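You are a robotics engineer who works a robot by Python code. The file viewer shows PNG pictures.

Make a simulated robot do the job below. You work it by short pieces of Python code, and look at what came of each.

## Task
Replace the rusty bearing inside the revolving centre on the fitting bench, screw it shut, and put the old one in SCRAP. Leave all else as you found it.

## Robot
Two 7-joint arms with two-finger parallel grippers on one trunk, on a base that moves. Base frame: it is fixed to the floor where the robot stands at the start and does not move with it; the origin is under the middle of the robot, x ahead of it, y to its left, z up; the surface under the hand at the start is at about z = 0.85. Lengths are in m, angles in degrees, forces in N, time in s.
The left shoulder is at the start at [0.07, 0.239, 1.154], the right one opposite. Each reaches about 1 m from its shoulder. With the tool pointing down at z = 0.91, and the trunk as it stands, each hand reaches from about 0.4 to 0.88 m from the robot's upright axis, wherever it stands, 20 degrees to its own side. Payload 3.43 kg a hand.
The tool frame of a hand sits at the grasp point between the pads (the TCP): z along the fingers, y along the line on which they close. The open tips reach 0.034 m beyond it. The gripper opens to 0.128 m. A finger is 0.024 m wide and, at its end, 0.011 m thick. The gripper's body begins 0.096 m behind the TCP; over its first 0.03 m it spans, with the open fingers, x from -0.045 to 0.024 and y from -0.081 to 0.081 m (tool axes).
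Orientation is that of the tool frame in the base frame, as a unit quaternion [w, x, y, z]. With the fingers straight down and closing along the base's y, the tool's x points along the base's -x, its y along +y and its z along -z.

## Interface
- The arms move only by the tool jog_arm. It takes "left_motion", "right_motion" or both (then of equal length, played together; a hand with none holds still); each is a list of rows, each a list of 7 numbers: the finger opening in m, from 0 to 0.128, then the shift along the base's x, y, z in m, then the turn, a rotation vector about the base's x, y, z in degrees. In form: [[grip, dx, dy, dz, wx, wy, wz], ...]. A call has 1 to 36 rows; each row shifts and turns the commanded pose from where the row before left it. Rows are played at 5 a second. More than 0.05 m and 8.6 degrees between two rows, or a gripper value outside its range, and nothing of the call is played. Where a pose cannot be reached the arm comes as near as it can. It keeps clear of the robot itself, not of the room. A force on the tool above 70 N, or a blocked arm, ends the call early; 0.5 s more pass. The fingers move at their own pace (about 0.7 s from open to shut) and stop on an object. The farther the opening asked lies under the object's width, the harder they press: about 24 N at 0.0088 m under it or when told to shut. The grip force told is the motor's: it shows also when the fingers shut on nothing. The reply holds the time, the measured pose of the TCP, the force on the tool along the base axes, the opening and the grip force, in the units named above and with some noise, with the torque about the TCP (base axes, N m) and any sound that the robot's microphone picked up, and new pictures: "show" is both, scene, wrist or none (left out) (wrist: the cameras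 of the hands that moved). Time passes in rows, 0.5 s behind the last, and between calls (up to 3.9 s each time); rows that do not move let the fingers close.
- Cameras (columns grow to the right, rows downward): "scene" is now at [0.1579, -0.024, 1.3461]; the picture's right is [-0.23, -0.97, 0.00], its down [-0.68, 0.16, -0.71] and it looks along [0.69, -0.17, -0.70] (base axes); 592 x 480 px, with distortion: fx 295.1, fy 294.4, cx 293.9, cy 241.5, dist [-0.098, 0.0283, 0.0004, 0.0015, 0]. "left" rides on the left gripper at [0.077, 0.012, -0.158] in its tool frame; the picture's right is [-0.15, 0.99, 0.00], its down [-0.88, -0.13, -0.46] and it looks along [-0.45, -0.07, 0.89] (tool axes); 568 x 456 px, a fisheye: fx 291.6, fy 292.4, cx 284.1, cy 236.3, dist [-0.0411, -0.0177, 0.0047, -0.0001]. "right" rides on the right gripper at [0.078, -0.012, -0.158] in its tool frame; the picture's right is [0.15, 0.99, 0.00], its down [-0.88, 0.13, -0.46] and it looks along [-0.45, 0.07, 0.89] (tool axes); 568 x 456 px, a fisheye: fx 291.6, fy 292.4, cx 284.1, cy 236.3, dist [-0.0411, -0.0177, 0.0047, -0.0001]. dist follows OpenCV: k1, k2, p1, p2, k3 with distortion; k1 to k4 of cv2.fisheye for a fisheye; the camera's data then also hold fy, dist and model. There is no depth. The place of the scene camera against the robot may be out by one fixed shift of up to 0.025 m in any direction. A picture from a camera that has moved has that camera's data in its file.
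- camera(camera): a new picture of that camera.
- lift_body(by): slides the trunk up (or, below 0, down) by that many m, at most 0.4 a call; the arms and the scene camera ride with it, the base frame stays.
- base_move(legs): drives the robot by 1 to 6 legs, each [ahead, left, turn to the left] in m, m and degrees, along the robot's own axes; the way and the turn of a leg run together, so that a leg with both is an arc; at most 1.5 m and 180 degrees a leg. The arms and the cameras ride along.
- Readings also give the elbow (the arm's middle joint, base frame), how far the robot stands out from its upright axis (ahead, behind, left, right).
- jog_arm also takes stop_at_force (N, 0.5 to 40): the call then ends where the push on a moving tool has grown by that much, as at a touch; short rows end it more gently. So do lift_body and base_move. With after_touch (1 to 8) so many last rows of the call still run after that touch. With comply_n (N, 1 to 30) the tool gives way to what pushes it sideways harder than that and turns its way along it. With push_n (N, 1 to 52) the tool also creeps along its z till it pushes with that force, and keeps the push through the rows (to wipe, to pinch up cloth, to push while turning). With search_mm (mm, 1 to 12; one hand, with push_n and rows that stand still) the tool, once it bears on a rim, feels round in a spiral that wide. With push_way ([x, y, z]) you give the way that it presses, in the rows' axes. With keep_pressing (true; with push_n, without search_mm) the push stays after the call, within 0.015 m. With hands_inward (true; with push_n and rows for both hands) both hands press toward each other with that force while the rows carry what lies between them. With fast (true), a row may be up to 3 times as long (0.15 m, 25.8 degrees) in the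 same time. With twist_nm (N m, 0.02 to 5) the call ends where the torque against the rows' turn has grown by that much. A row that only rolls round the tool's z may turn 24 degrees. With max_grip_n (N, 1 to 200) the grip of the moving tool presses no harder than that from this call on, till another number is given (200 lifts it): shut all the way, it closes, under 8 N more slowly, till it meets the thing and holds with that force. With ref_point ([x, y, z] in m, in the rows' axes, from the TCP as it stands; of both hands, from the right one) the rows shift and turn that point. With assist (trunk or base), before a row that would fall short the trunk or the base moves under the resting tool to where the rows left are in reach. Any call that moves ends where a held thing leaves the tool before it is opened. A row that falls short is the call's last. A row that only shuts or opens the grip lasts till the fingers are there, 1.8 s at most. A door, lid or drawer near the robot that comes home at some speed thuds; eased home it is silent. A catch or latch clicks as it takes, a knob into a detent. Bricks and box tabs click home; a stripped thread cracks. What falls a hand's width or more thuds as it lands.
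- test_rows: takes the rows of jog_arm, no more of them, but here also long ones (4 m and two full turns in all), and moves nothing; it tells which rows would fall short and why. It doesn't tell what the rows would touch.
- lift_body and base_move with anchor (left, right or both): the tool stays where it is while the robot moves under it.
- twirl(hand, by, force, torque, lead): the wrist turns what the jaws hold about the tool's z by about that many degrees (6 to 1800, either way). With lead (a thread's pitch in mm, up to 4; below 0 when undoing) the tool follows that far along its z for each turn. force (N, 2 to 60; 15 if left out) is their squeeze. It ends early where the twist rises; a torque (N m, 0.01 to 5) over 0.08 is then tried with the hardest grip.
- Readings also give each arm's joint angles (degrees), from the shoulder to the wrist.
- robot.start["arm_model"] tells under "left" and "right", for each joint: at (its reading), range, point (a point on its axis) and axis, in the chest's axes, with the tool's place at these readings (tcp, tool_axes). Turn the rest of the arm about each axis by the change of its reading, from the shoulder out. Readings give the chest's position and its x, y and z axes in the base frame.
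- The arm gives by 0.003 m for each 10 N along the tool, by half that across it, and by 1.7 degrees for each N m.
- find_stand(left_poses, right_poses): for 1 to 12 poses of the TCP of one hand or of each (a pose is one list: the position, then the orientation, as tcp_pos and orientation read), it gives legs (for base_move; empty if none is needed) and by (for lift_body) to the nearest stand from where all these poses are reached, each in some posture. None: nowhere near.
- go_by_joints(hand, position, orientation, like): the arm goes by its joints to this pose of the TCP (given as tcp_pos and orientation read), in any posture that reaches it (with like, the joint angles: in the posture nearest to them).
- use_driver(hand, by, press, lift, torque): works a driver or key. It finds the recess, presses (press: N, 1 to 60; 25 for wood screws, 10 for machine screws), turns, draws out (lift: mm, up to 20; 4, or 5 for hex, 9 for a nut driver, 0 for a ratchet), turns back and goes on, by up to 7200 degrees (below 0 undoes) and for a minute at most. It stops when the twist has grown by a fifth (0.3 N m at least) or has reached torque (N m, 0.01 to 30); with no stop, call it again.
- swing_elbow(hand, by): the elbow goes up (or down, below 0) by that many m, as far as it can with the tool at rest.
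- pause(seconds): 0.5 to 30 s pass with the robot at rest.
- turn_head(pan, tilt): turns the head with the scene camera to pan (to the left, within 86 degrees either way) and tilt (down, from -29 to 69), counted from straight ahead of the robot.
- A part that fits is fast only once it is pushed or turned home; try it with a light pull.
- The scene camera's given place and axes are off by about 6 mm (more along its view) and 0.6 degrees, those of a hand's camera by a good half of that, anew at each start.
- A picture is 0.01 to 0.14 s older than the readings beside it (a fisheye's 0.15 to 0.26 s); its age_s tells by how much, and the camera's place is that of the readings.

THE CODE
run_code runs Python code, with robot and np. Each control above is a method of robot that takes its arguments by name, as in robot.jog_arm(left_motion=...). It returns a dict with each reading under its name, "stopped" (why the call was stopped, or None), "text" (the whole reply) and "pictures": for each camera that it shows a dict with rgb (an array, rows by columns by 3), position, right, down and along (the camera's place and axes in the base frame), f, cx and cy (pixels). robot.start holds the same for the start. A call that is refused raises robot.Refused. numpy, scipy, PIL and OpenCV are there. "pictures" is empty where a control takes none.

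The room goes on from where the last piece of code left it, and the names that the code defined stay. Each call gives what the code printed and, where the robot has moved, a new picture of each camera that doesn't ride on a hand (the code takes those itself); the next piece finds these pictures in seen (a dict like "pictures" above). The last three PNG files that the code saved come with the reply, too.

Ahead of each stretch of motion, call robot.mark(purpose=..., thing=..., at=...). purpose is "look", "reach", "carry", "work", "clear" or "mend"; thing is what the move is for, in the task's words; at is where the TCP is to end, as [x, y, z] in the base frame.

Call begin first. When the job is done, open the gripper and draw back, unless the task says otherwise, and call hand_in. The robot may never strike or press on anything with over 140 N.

Request:
begin()

```text
The code runs in /workdir/runs/start0.
t: 0.0
left_tcp_pos: [0.7186, 0.1706, 1.1278]
left_orientation: [0.0, 0.0, 1.0, 0.0]
left_contact_force: [0.2, 0.0, -0.5]
left_torque: [-0.01, 0.01, 0.0]
left_width: 0.1278
left_grip_force: 0.0
left_joint angles: [107.1, 22.7, -87.4, 65.6, -79.3, 104.6, -135.3]
left_elbow: [0.4584, 0.3741, 1.2761]
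right_tcp_pos: [0.6123, -0.3855, 1.1621]
right_orientation: [-0.001, 0.0, 1.0, 0.0]
right_contact_force: [0.6, 0.6, -0.4]
right_torque: [-0.01, 0.0, 0.02]
right_width: 0.128
right_grip_force: 0.0
right_joint angles: [102.2, -21.1, 69.4, 86.2, 79.5, 115.2, 110.5]
right_elbow: [0.4676, -0.1127, 1.2532]
trunk travel left (down, up): [-0.634, 0.306]
robot x, y, heading: [0.0008, -0.003, 0.0]
stands out: [0.774, 0.299, 0.451, 0.466]
chest position: [0.0052, 0.0006, 1.1542]
chest axes: [[1.0, 0.0, -0.005], [0.0, 1.0, -0.0004], [0.005, 0.0004, 1.0]]
head pan, tilt: [-13.6, 44.1]
at 0 s; pictures: scene
```

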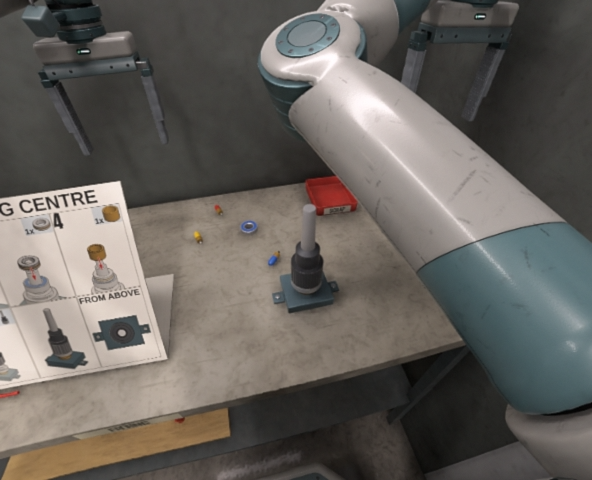

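```python
from PIL import Image
import cv2
print(robot.start.keys())
print(robot.start['arm_model'])
def save(p,name,scale=2,crop=None):
    im=Image.fromarray(p['rgb'])
    if crop: im=im.crop(crop)
    im=im.resize((int(im.width*scale),int(im.height*scale)),Image.LANCZOS)
    im.save(name)
P={}
for c in ['scene','left','right']:
    r=robot.camera(camera=c)
    P[c]=r['pictures'][c]
    print({k:v for k,v in P[c].items() if k!='rgb'})
    save(P[c],c+'.png')
```

```text
dict_keys(['stopped', 'text', 't', 'left_tcp_pos', 'left_orientation', 'left_contact_force', 'left_torque', 'left_width', 'left_grip_force', 'left_joint angles', 'left_elbow', 'right_tcp_pos', 'right_orientation', 'right_contact_force', 'right_torque', 'right_width', 'right_grip_force', 'right_joint angles', 'right_elbow', 'trunk travel left (down, up)', 'robot x, y, heading', 'stands out', 'chest position', 'chest axes', 'head pan, tilt', 'pictures', 'arm_model'])
{'left': {'at': [107.14, 22.66, -87.37, 65.58, -79.29, 104.65, -135.29], 'range': [[-66.0, 170.0], [-23.0, 147.0], [-147.0, 147.0], [2.0, 144.0], [-164.0, 164.0], [-115.0, 115.0], [-172.0, 172.0]], 'point': [[0.0642, 0.1629, 0.0007], [0.0642, 0.239, 0.0008], [0.1774, 0.2885, 0.0363], [0.4529, 0.374, 0.1244], [0.5482, 0.3246, 0.1584], [0.7052, 0.169, 0.2177], [0.7057, 0.169, 0.1627]], 'axis': [[0.0, -1.0, -0.0004], [-0.2996, -0.0003, 0.9541], [-0.8804, -0.3852, -0.2766], [0.3161, -0.042, -0.9478], [-0.6859, 0.6801, -0.2589], [0.7028, 0.7114, 0.0068], [-0.0092, -0.0004, 1.0]], 'slides': [False, False, False, False, False, False, False], 'tcp': [0.7074, 0.1691, -0.0183], 'tool_axes': [[-1.0, -0.001, -0.0092], [-0.001, 1.0, 0.0004], [0.0092, 0.0004, -1.0]]}, 'right': {'at': [102.21, -21.06, 69.38, 86.17, 79.45, 115.24, 110.47], 'range': [[-66.0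, 170.0], [-23.0, 147.0], [-147.0, 147.0], [2.0, 144.0], [-164.0, 164.0], [-115.0, 115.0], [-172.0, 172.0]], 'point': [[0.0642, -0.1637, 0.0006], [0.0642, -0.2398, 0.0006], [0.1813, -0.1937, 0.0266], [0.4628, -0.1145, 0.1008], [0.5256, -0.1922, 0.1526], [0.5971, -0.3862, 0.2508], [0.5976, -0.3861, 0.1958]], 'axis': [[0.0, -1.0, -0.0004], [0.2164, 0.0003, -0.9763], [0.9111, 0.3592, 0.2021], [0.3261, -0.3284, -0.8865], [0.3124, -0.8476, 0.4289], [0.9369, 0.3496, 0.0086], [0.009, 0.0004, -1.0]], 'slides': [False, False, False, False, False, False, False], 'tcp': [0.5992, -0.3861, 0.0148], 'tool_axes': [[-1.0, 0.0002, -0.009], [0.0002, 1.0, 0.0004], [0.009, 0.0004, -1.0]]}}
{'position': array([ 0.1579, -0.024 ,  1.3461]), 'right': array([-0.2346, -0.9721,  0.0015]), 'down': array([-0.6807,  0.1632, -0.7142]), 'along': array([ 0.694 , -0.1686, -0.6999]), 'f': 295.1, 'cx': 293.9, 'cy': 241.5, 'fy': 294.4, 'dist': array([-0.098 ,  0.0283,  0.0004,  0.0015,  0.    ]), 'model': 'radial', 'age_s': 0.051}
{'position': array([0.6411, 0.1805, 1.2875]), 'right': array([ 1.442e-01,  9.896e-01, -7.000e-04]), 'down': array([ 0.8815, -0.1282,  0.4544]), 'along': array([ 0.4496, -0.0661, -0.8907]), 'f': 291.6, 'cx': 284.1, 'cy': 236.3, 'fy': 292.4, 'dist': array([-0.0411, -0.0177,  0.0047, -0.0001]), 'model': 'fisheye', 'age_s': 0.206}
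{'position': array([ 0.5339, -0.3966,  1.3217]), 'right': array([-0.147 ,  0.9892, -0.0016]), 'down': array([0.8815, 0.1318, 0.4535]), 'along': array([ 0.4488,  0.0652, -0.8913]), 'f': 291.6, 'cx': 284.1, 'cy': 236.3, 'fy': 292.4, 'dist': array([-0.0411, -0.0177,  0.0047, -0.0001]), 'model': 'fisheye', 'age_s': 0.207}
at 0 s; pictures: scene.png, left.png, right.png
```

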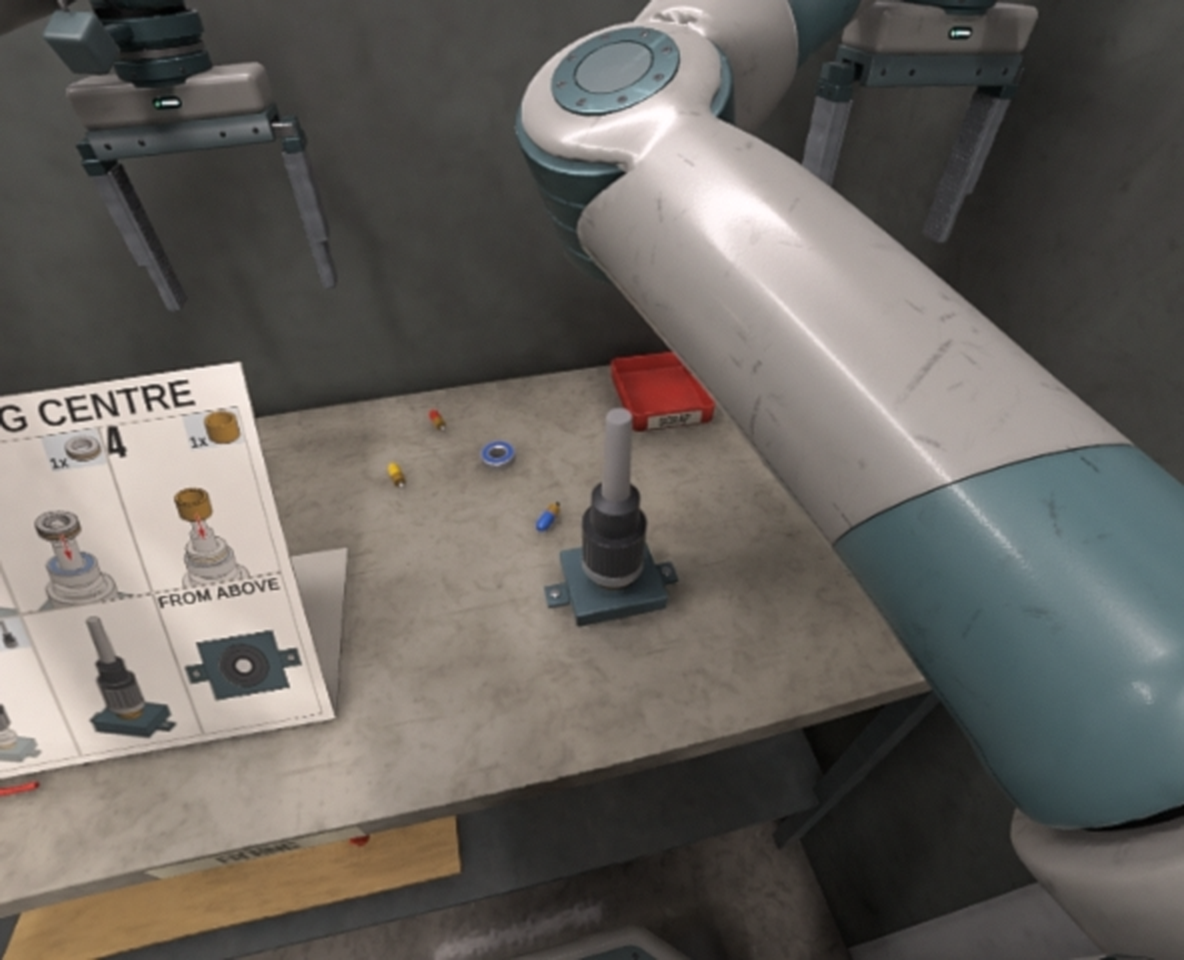

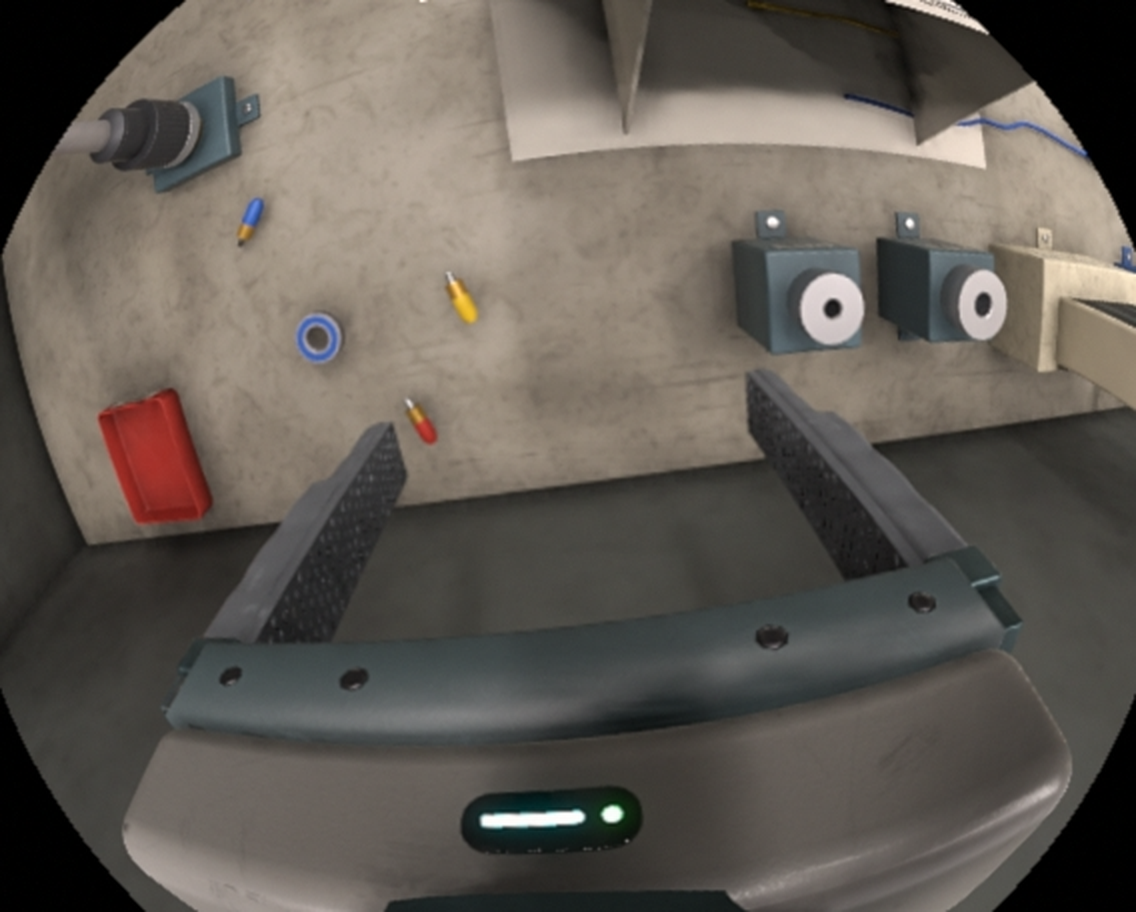

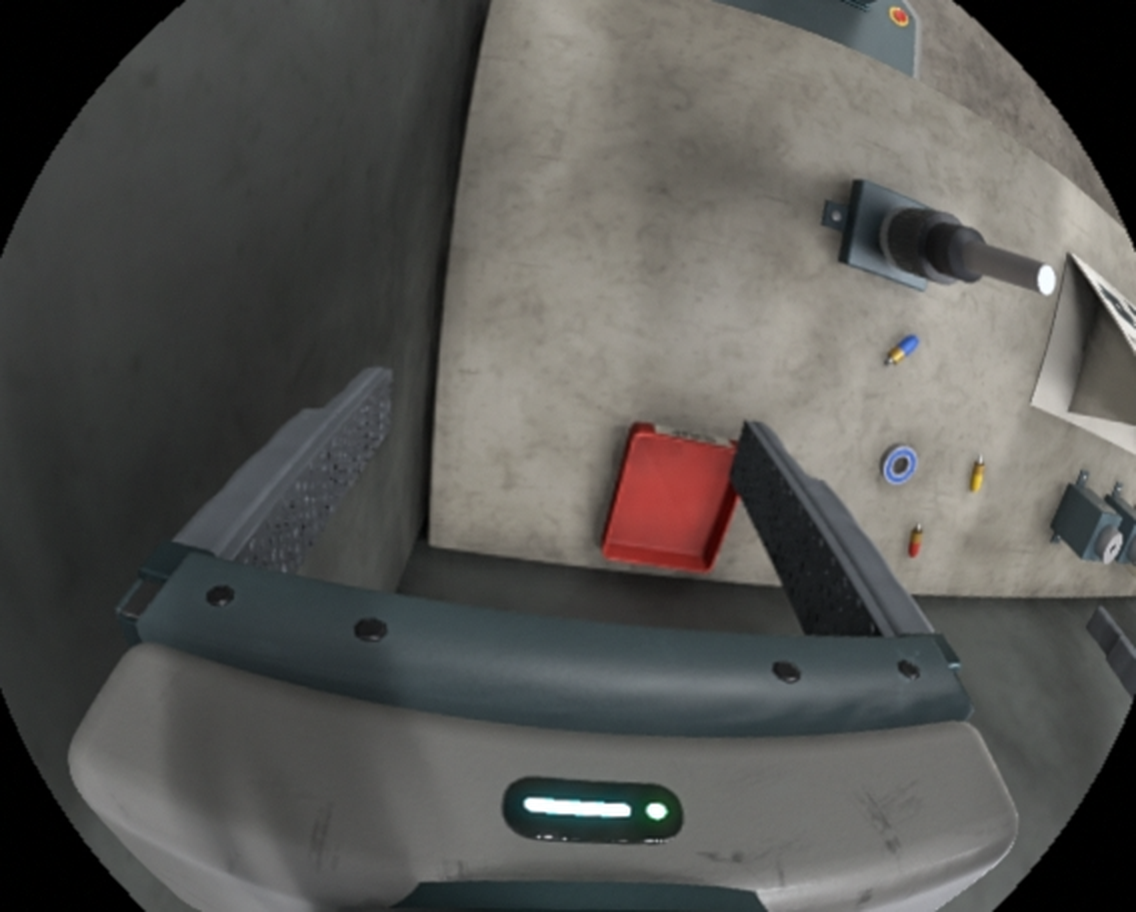

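```python
robot.mark(purpose="look", thing="instruction card of the revolving centre", at=list(robot.start['right_tcp_pos']))
r=robot.turn_head(pan=30,tilt=45)
P['card']=r['pictures']['scene']
print(r['text'])
save(P['card'],'card.png',2)
```

```text
t: 1.5
left_tcp_pos: [0.7184, 0.1709, 1.1276]
left_orientation: [-0.001, 0.0, 1.0, 0.0]
left_contact_force: [0.0, 0.4, -0.2]
left_torque: [-0.02, 0.03, -0.03]
left_width: 0.1278
left_grip_force: 0.1
left_joint angles: [107.1, 22.7, -87.4, 65.6, -79.3, 104.7, -135.3]
left_elbow: [0.4558, 0.3762, 1.2756]
right_tcp_pos: [0.6125, -0.3859, 1.1623]
right_orientation: [-0.001, 0.0, 1.0, 0.0]
right_contact_force: [-0.1, 0.6, 0.5]
right_torque: [0.03, 0.02, 0.0]
right_width: 0.128
right_grip_force: 0.0
right_joint angles: [102.2, -21.0, 69.4, 86.0, 79.4, 115.3, 110.5]
right_elbow: [0.4676, -0.1127, 1.2532]
trunk travel left (down, up): [-0.634, 0.306]
robot x, y, heading: [0.0008, -0.003, 0.0]
stands out: [0.774, 0.299, 0.451, 0.467]
chest position: [0.0052, 0.0006, 1.1542]
chest axes: [[1.0, 0.0, -0.005], [0.0, 1.0, -0.0004], [0.005, 0.0004, 1.0]]
head pan, tilt: [30.1, 45.1]
at 2 s; pictures: scene, card.png
```

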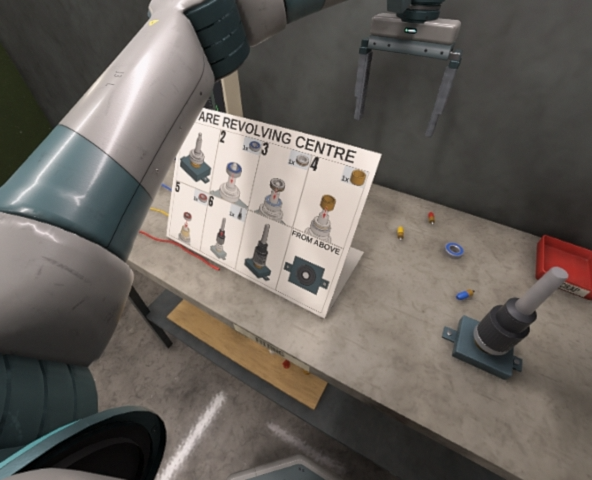

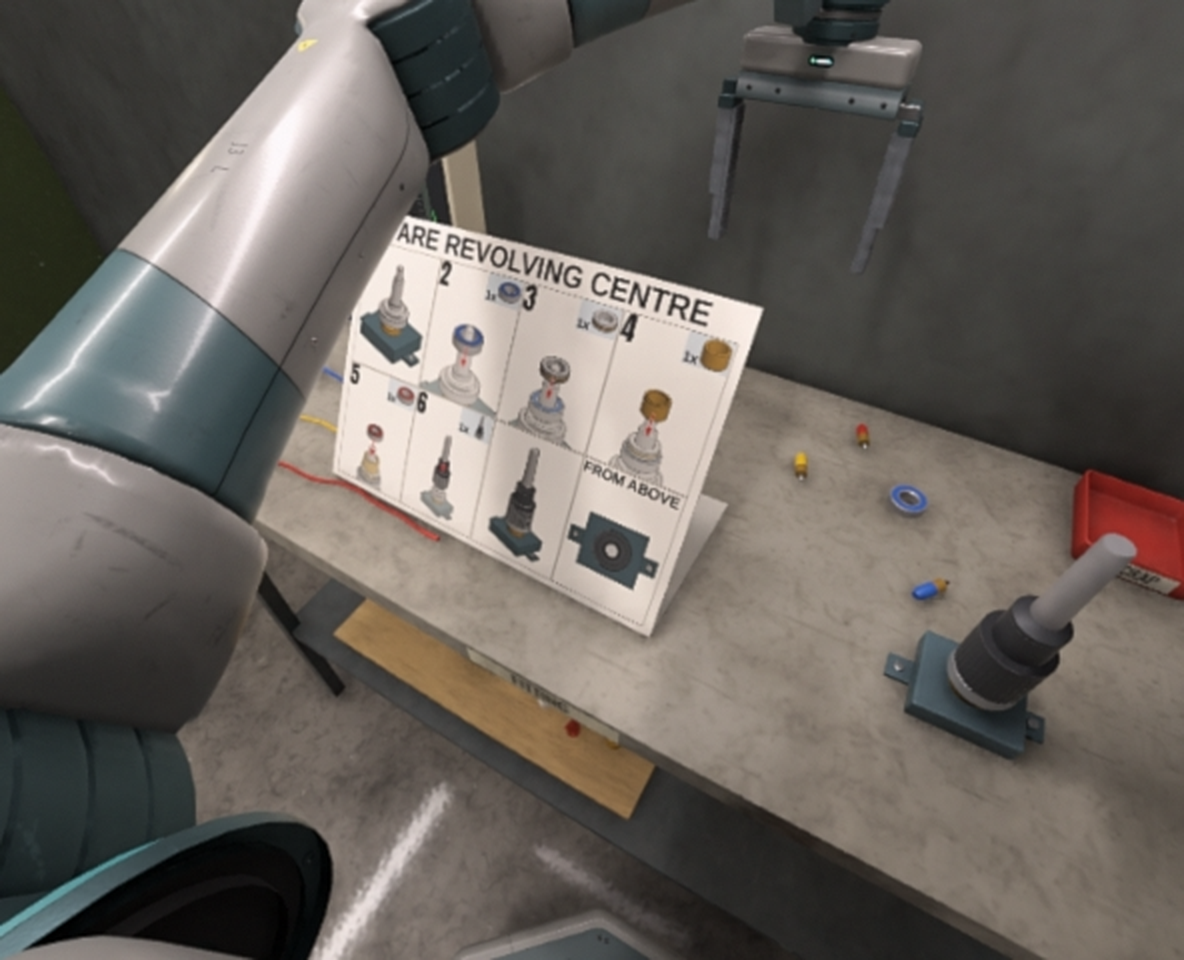

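```python
def grab(c,n=6):
    ps=[robot.camera(camera=c)['pictures'][c] for i in range(n)]
    p=dict(ps[-1])
    p['rgb']=np.clip(np.mean([q['rgb'].astype(float) for q in ps],0)+0.5,0,255).astype(np.uint8)
    for k in ['position','right','down','along']:
        p[k]=np.mean([q[k] for q in ps],0)
    return p
P['card']=grab('scene',8)
save(P['card'],'card.png',5,(160,100,390,320))
save(P['scene'],'card2.png',6,(0,175,180,395))
save(P['card'],'obj.png',6,(420,220,592,390))
```

```text
at 2 s; pictures: card.png, card2.png, obj.png
```

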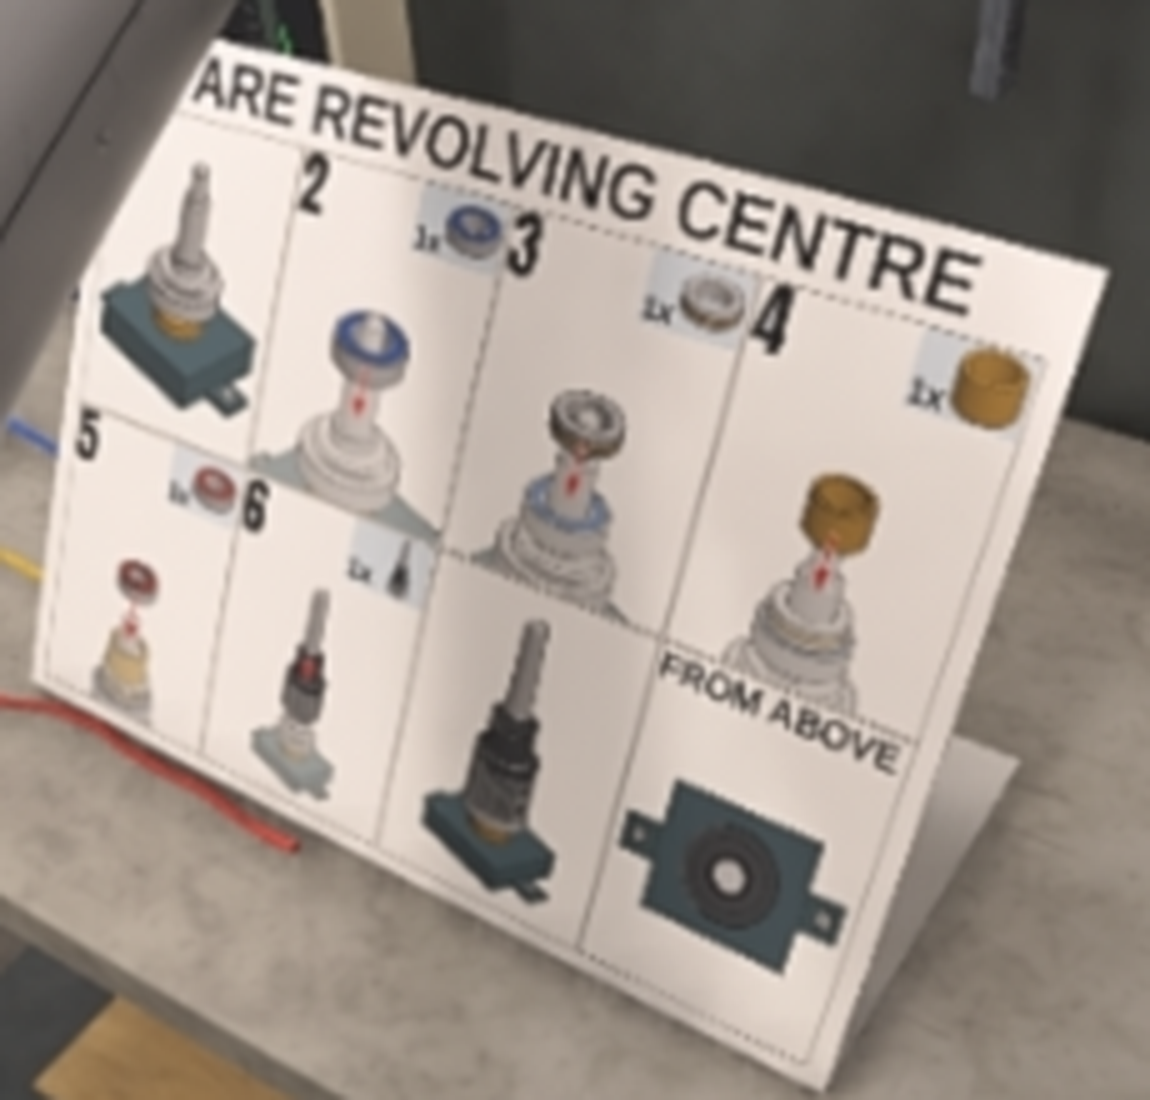

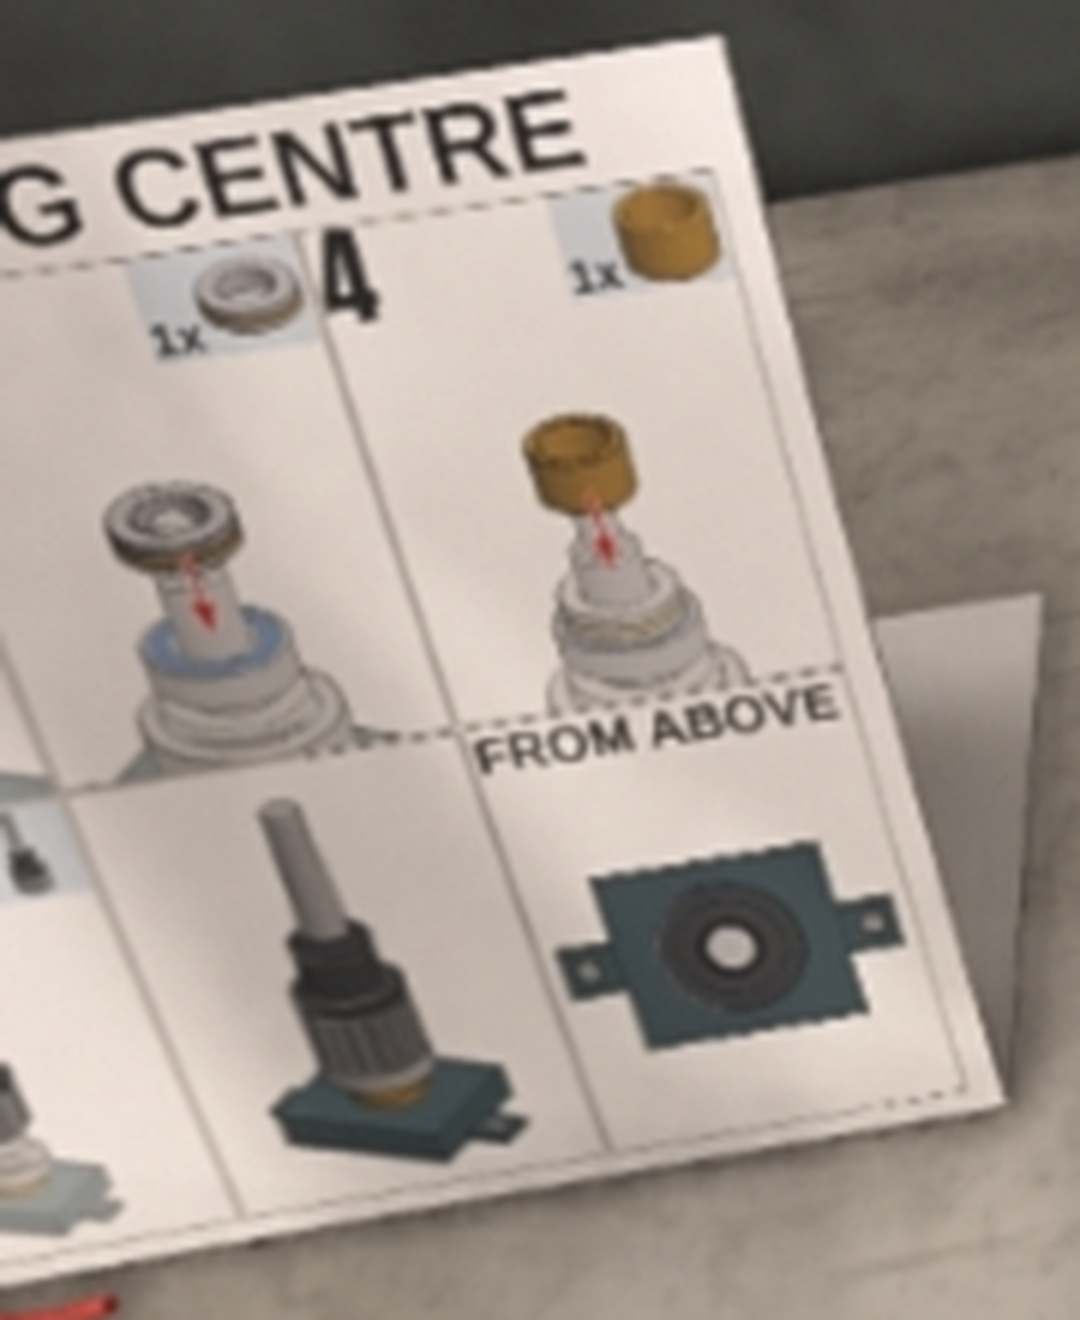

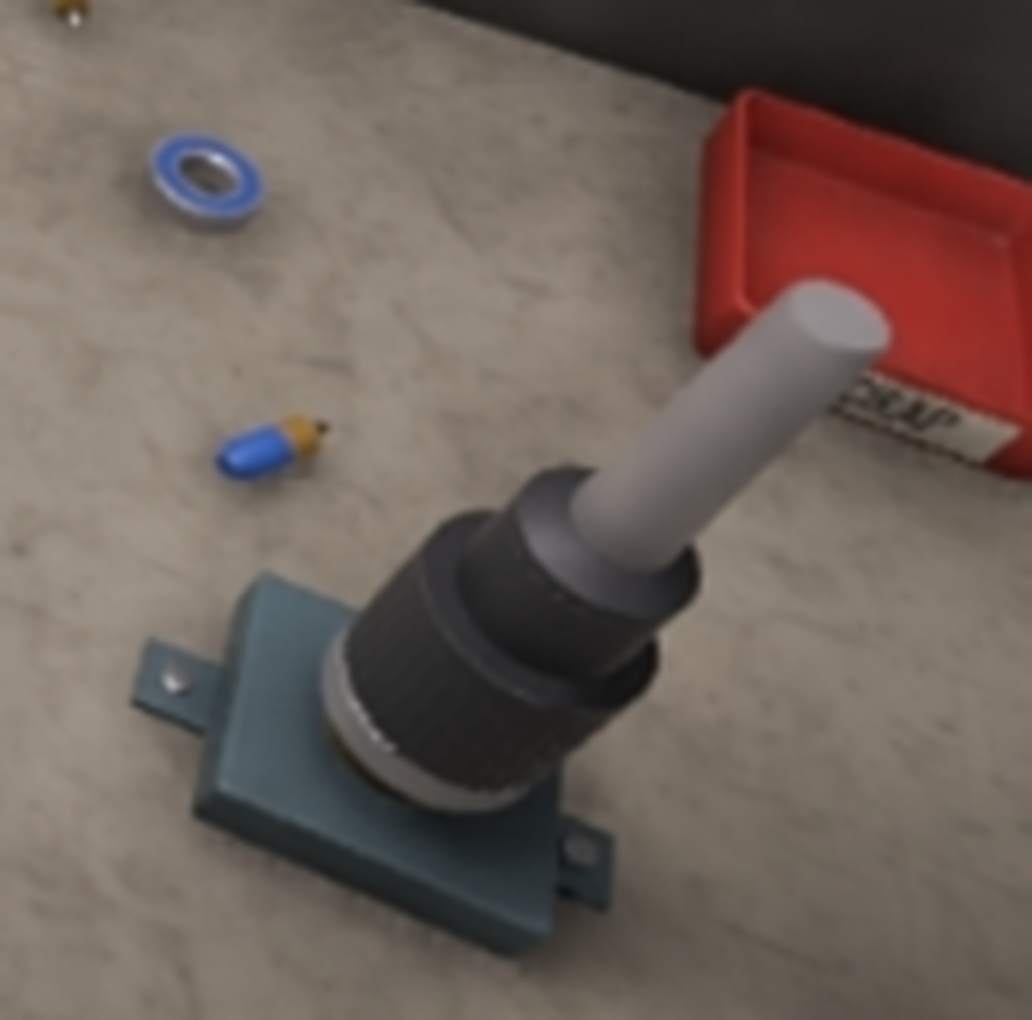

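```python
from scipy.spatial.transform import Rotation as Rot
from scipy.optimize import least_squares
np.set_printoptions(precision=4,suppress=True,linewidth=160)
def camR(p):
    M=np.array([p['right'],p['down'],p['along']]).T
    U,S,Vt=np.linalg.svd(M); return U@Vt
def proj(p,X):
    X=np.atleast_2d(np.array(X,float))
    c=(X-p['position'])@camR(p)
    d=p['dist']
    if p['model']=='fisheye':
        r=np.hypot(c[:,0],c[:,1]); th=np.arctan2(r,c[:,2])
        td=th*(1+d[0]*th**2+d[1]*th**4+d[2]*th**6+d[3]*th**8)
        s=td/np.maximum(r,1e-12); x=c[:,0]*s; y=c[:,1]*s
    else:
        a=c[:,0]/c[:,2]; b=c[:,1]/c[:,2]; r2=a*a+b*b
        k=1+d[0]*r2+d[1]*r2**2+d[4]*r2**3
        x=a*k+2*d[2]*a*b+d[3]*(r2+2*a*a); y=b*k+d[2]*(r2+2*b*b)+2*d[3]*a*b
    return np.stack([p['f']*x+p['cx'],p['fy']*y+p['cy']],1)
def ray(p,u,v):
    K=np.array([[p['f'],0,p['cx']],[0,p['fy'],p['cy']],[0,0,1.]])
    pt=np.array([[[u,v]]],float)
    if p['model']=='fisheye':
        n=cv2.fisheye.undistortPoints(pt,K,np.array(p['dist'],float))[0,0]
    else:
        n=cv2.undistortPointsIter(pt,K,np.array(p['dist'],float),None,None,(3,100,1e-9))[0,0] if hasattr(cv2,'undistortPointsIter') else cv2.undistortPoints(pt,K,np.array(p['dist'],float))[0,0]
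    d=camR(p)@np.array([n[0],n[1],1.]); return d/np.linalg.norm(d)
def onz(p,u,v,z):
    d=ray(p,u,v); return p['position']+d*(z-p['position'][2])/d[2]
def tri(obs):
    A=np.zeros((3,3)); b=np.zeros(3)
    for p,u,v in obs:
        d=ray(p,u,v); M=np.eye(3)-np.outer(d,d); A+=M; b+=M@p['position']
    X=np.linalg.solve(A,b)
    return X,[np.round(proj(p,X)[0]-[u,v],1) for p,u,v in obs]
from PIL import ImageDraw
def zoom(p,name,box,scale=6,curves=(),grid=10,gain=1.0,ret=False):
    x0,y0,x1,y1=box
    rgb=np.clip(255*(p['rgb']/255.)**(1/gain),0,255).astype(np.uint8)
    im=Image.fromarray(rgb).crop(box).resize(((x1-x0)*scale,(y1-y0)*scale),Image.BICUBIC)
    d=ImageDraw.Draw(im)
    f=lambda u,v:((u-x0+0.5)*scale,(v-y0+0.5)*scale)
    if grid:
        for u in range((x0//grid+1)*grid,x1,grid):
            d.line([f(u,y0-1),(f(u,y0)[0],8)],fill=(255,255,0)); d.text((f(u,y0)[0]-8,9),str(u),fill=(255,255,0))
            for v in range((y0//grid+1)*grid,y1,grid):
                a,b=f(u,v); d.point([(a,b),(a+1,b),(a-1,b),(a,b+1),(a,b-1)],fill=(255,255,0))
        for v in range((y0//grid+1)*grid,y1,grid):
            d.text((1,f(x0,v)[1]-5),str(v),fill=(255,255,0))
    for c in curves:
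        uv=proj(p,c)
        for u,v in uv:
            a,b=f(u,v); d.ellipse([a-1,b-1,a+1,b+1],fill=(0,255,0))
    if ret: return im
    im.save(name)
def circ(c,r,n=48,R=np.eye(3)):
    a=np.linspace(0,2*np.pi,n,endpoint=False)
    return np.array(c)+np.stack([r*np.cos(a),r*np.sin(a),0*a],1)@R.T
P['left']=grab('left');P['right']=grab('right')
zoom(P['scene'],'a.png',(230,170,370,325),7)
zoom(P['left'],'b.png',(20,25,190,200),6)
zoom(P['right'],'c.png',(395,80,545,255),6)
```

```text
at 2 s; pictures: a.png, b.png, c.png
```

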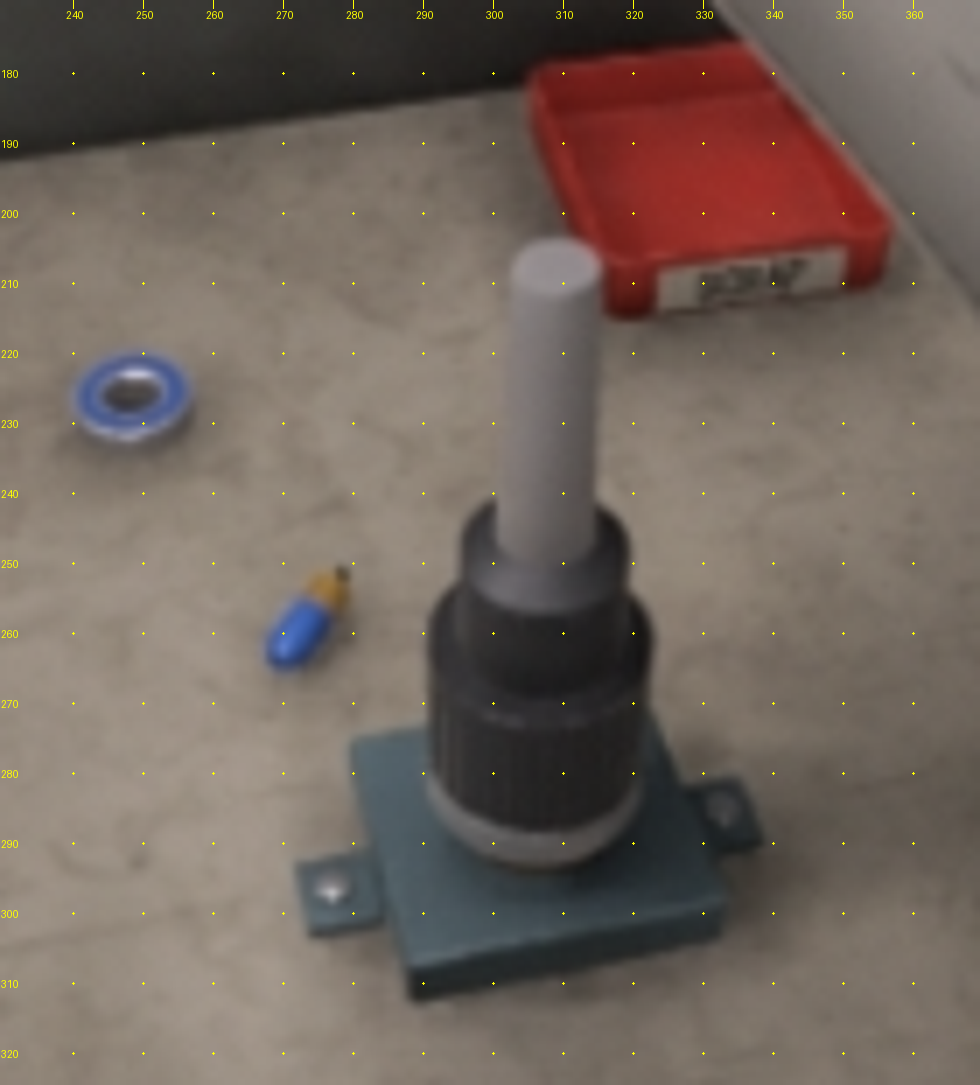

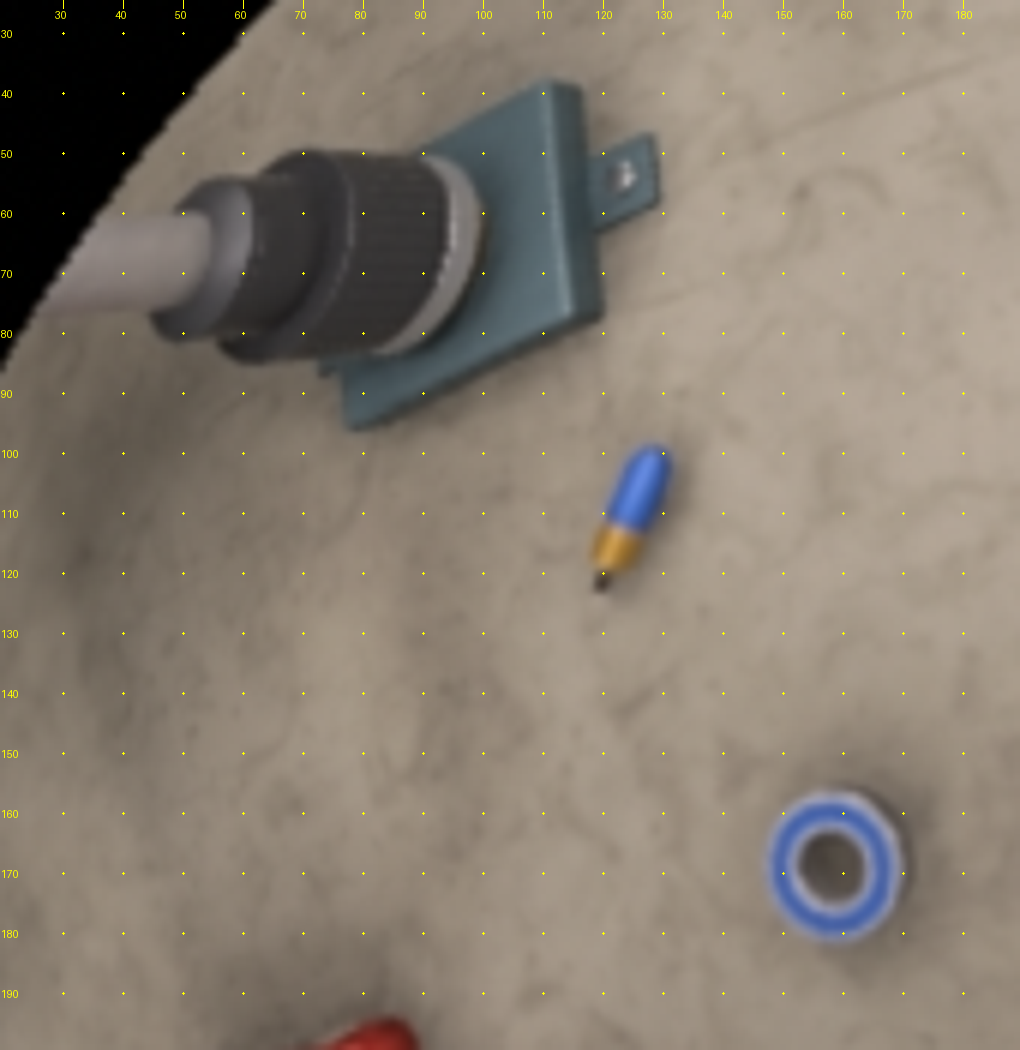

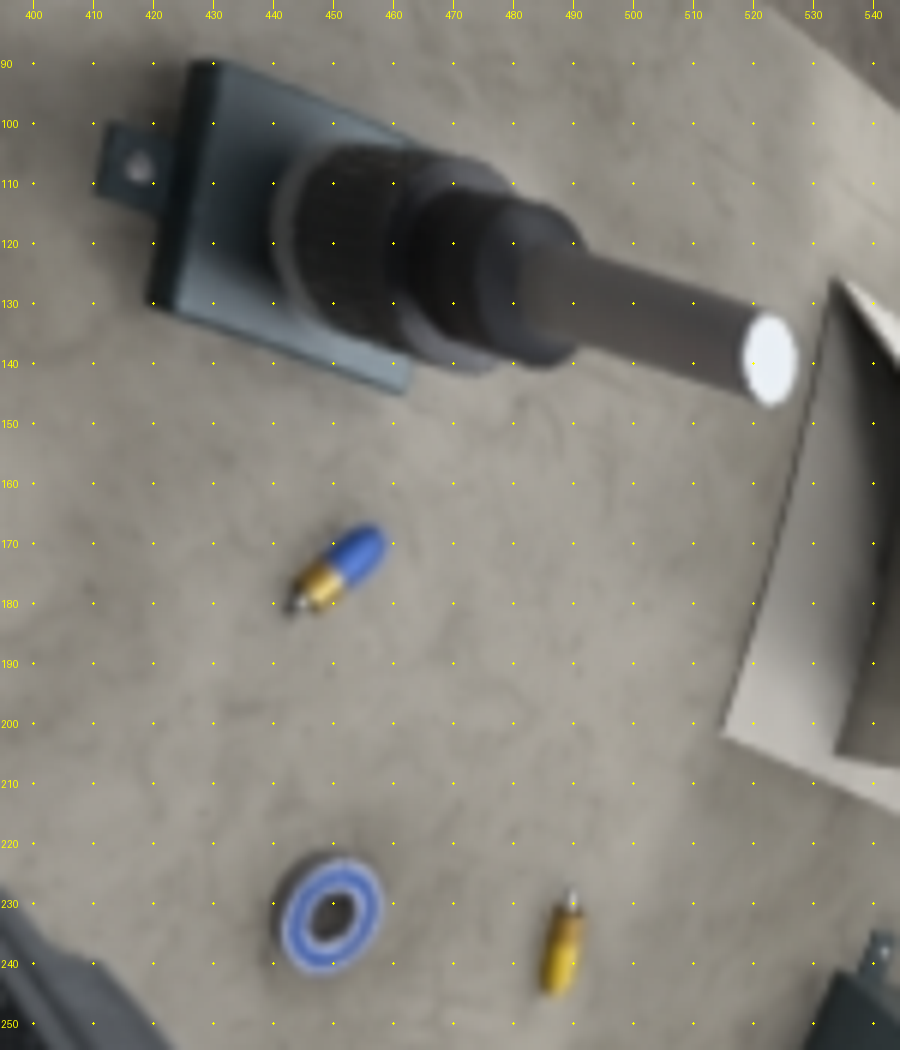

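```python
S,C,L,Rr=P['scene'],P['card'],P['left'],P['right']
cc=lambda x,y:(420+x/6-0.5,220+y/6-0.5)
pts={
'bearing':[(S,248.5,225.8),(C,*cc(207,176)),(L,158.3,168.8),(Rr,449.8,232.2)],
'top':[(S,308.8,207.6),(C,*cc(838,318)),(Rr,522.8,139.4)],
'screwL':[(S,277,296.3),(C,*cc(176,680)),(L,123.5,53.7)],
'screwR':[(S,333,285),(C,*cc(582,850)),(Rr,417.7,107)],
'bluetip':[(S,278.4,251.4),(C,*cc(322,428)),(L,119.5,121.5),(Rr,443,180.5)],
}
for k,o in pts.items():
    print(k,*tri(o))
    if len(o)==4: print('  hands',*tri(o[2:]))
for nm,o in [('tray',[(S,305,180),(S,317,207),(S,356,202)])]:
    for p,u,v in o: print(nm,onz(p,u,v,0.87))
for u,v in [(320,212),(302,277),(355,285),(215,273),(245,0)]: print(onz(Rr,u,v,0.87),onz(Rr,u,v,0.85))
for u,v in [(0,452),(230,400),(464,340),(130,208),(300,183),(166,359),(173,274)]: print(onz(S,u,v,0.85))
```

```text
bearing [ 0.7081 -0.0376  0.8676] [array([-2.3,  1.4]), array([-0.3,  1.8]), array([-3.8,  2.3]), array([0.3, 1.6])]
  hands [ 0.7075 -0.0338  0.8597] [array([-0. ,  0.2]), array([ 0.1, -0.1])]
top [ 0.4957 -0.1268  1.0725] [array([-1.4, -0.1]), array([1.6, 0.5]), array([-0.4, -0.4])]
screwL [ 0.496  -0.0663  0.8589] [array([-2.7,  1. ]), array([-0.5,  1.2]), array([-3.2,  2.4])]
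screwR [ 0.4941 -0.1825  0.8668] [array([-2.3, -0.3]), array([2.1, 1.3]), array([-0.7, -0.6])]
bluetip [ 0.6113 -0.0926  0.8633] [array([-2.4,  1.2]), array([-0.6,  1.7]), array([-3.6,  1.9]), array([-0.1,  1.2])]
  hands [ 0.61   -0.0888  0.8566] [array([0., 0.]), array([ 0., -0.])]
tray [ 0.8746 -0.2313  0.87  ]
tray [ 0.7419 -0.228   0.87  ]
tray [ 0.739  -0.3367  0.87  ]
[ 0.7071 -0.3109  0.87  ] [ 0.7148 -0.3071  0.85  ]
[ 0.8412 -0.3179  0.87  ] [ 0.8548 -0.3144  0.85  ]
[ 0.8467 -0.2101  0.87  ] [ 0.8605 -0.2019  0.85  ]
[ 0.8584 -0.4831  0.87  ] [ 0.8728 -0.4869  0.85  ]
[ 0.3674 -0.4833  0.87  ] [ 0.36   -0.4871  0.85  ]
[0.3224 0.3785 0.85  ]
[0.3244 0.0393 0.85  ]
[ 0.3238 -0.3873  0.85  ]
[0.889  0.2741 0.85  ]
[ 0.8921 -0.2209  0.85  ]
[0.4162 0.1431 0.85  ]
[0.6125 0.1385 0.85  ]
at 2 s; pictures: none, as the robot has not moved
```

```python
def adj(p,dt,dr):
    q=dict(p); Rm=Rot.from_rotvec(dr).as_matrix()
    q['position']=p['position']+dt
    for k in ['right','down','along']: q[k]=Rm@p[k]
    return q
names=list(pts)
pts['cardtop']=[(S,120.5,181),(C,381.3,153.3),(Rr,533.3,125.5)]
pts['cardfoot']=[(S,173.2,273.8),(C,363.3,252.3),(Rr,515,201.8),(L,255.7,80)]
names=list(pts)
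def cams(x):
    return {id(S):adj(S,x[0:3],camR(S)@x[3:6]),id(C):adj(C,x[0:3],camR(C)@x[3:6]),id(L):adj(L,x[6:9],x[9:12]),id(Rr):adj(Rr,x[12:15],x[15:18])}
def res(x):
    cs=cams(x); out=[]
    for i,k in enumerate(names):
        X=x[18+3*i:21+3*i]
        for p,u,v in pts[k]: out+=list((proj(cs[id(p)],X)[0]-[u,v])/0.4)
    out+=list(x[0:3]/0.015)+list(x[3:6]/0.007)+list(x[6:9]/0.002)+list(x[9:12]/0.004)+list(x[12:15]/0.002)+list(x[15:18]/0.004)
    return out
x0=np.concatenate([np.zeros(18)]+[tri(pts[k])[0] for k in names])
sol=least_squares(res,x0); x=sol.x
print(sol.cost,x[:18].reshape(-1,3))
for i,k in enumerate(names): print(k,x[18+3*i:21+3*i])
cs=cams(x); S2,C2,L2,R2=[cs[id(p)] for p in (S,C,L,Rr)]
XB=x.copy()
top=x[18+3:18+6]
ax=top[:2]
prof=[(top[2],0.0095),(top[2]-0.08,0.011),(top[2]-0.085,0.02),(top[2]-0.115,0.028),(top[2]-0.16,0.028),(top[2]-0.17,0.028)]
cv=[circ([*ax,z],r) for z,r in prof]
zoom(S2,'a.png',(265,195,350,320),8,cv,gain=1.4)
zoom(C2,'b.png',(440,255,580,385),7,cv,gain=1.4)
zoom(R2,'c.png',(405,80,535,160),8,cv,gain=1.4)
```

```text
14066.065192379156 [[ 0.0059  0.0124 -0.1219]
 [-0.04   -0.0911 -0.0671]
 [-0.0088  0.0348 -0.0347]
 [ 0.0974  0.0278  0.014 ]
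 [ 0.0087 -0.0351  0.0369]
 [ 0.0319  0.1727 -0.0999]]
bearing [0.6973 0.0322 0.7382]
top [ 0.4509 -0.0492  0.9891]
screwL [ 0.4624 -0.0083  0.7653]
screwR [ 0.4439 -0.1069  0.8012]
bluetip [ 0.5831 -0.0256  0.7575]
cardtop [0.4235 0.1425 1.051 ]
cardfoot [0.5774 0.2161 0.7375]
at 2 s; pictures: a.png, b.png, c.png
```

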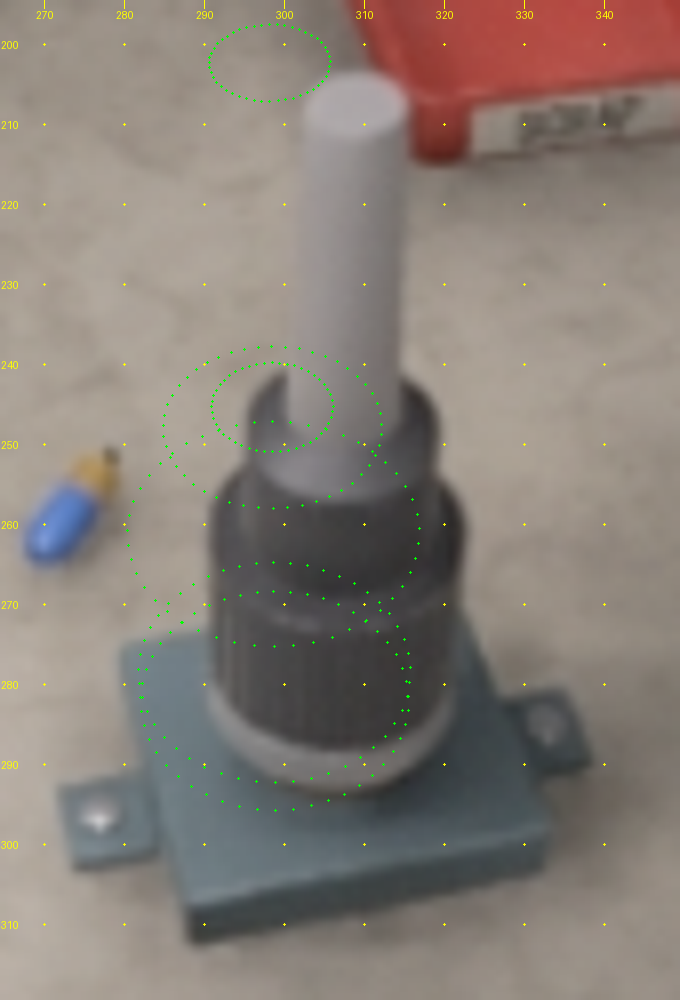

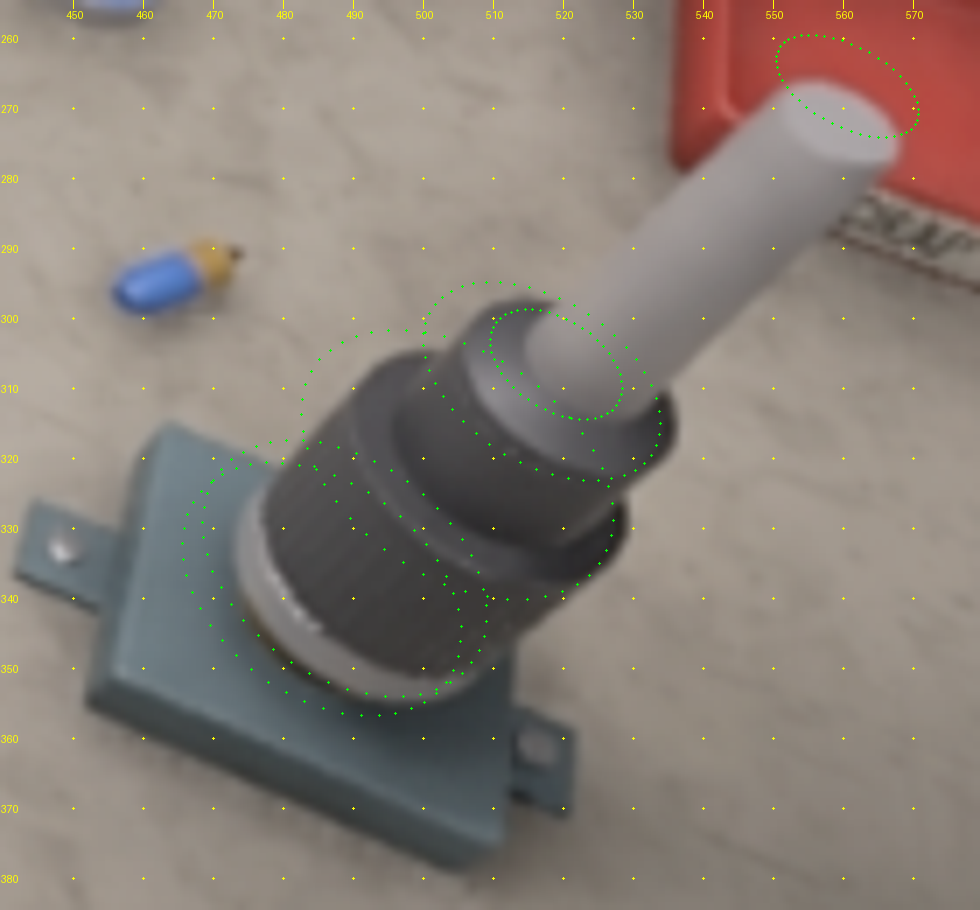

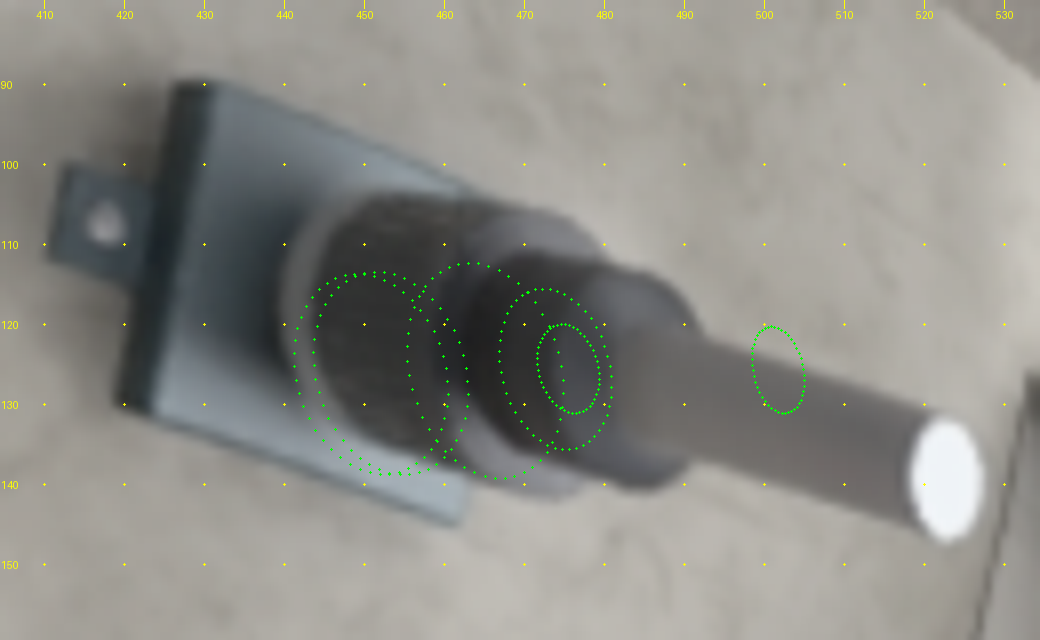

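```python
pts['cardtop']=[(S,120.5,181),(C,381.3,153.3)]
x0=np.concatenate([np.zeros(18)]+[tri(pts[k])[0] for k in names])
sol=least_squares(res,x0); x=sol.x
print(sol.cost,x[:18].reshape(-1,3))
for i,k in enumerate(names): print(k,x[18+3*i:21+3*i])
cs=cams(x); S2,C2,L2,R2=[cs[id(p)] for p in (S,C,L,Rr)]
XB=x.copy()
top=x[18+3:18+6]
ax=top[:2]
prof=[(top[2],0.0095),(top[2]-0.08,0.011),(top[2]-0.085,0.02),(top[2]-0.115,0.028),(top[2]-0.16,0.028),(top[2]-0.17,0.028)]
cv=[circ([*ax,z],r) for z,r in prof]
zoom(S2,'a.png',(265,195,350,320),8,cv,gain=1.4)
zoom(C2,'b.png',(440,255,580,385),7,cv,gain=1.4)
zoom(R2,'c.png',(405,80,535,160),8,cv,gain=1.4)
```

```text
7.2523369120322005 [[ 0.0061  0.0073 -0.003 ]
 [-0.0167 -0.0014  0.0083]
 [ 0.0002  0.0005  0.    ]
 [ 0.0008 -0.0003 -0.0012]
 [-0.0003 -0.0006  0.    ]
 [-0.     -0.0003  0.0024]]
bearing [ 0.7073 -0.0334  0.8589]
top [ 0.494  -0.119   1.0655]
screwL [ 0.4929 -0.0609  0.8544]
screwR [ 0.493  -0.1763  0.8549]
bluetip [ 0.6097 -0.0883  0.8556]
cardtop [0.572  0.147  1.1104]
cardfoot [0.6039 0.1451 0.8513]
at 2 s; pictures: a.png, b.png, c.png
```

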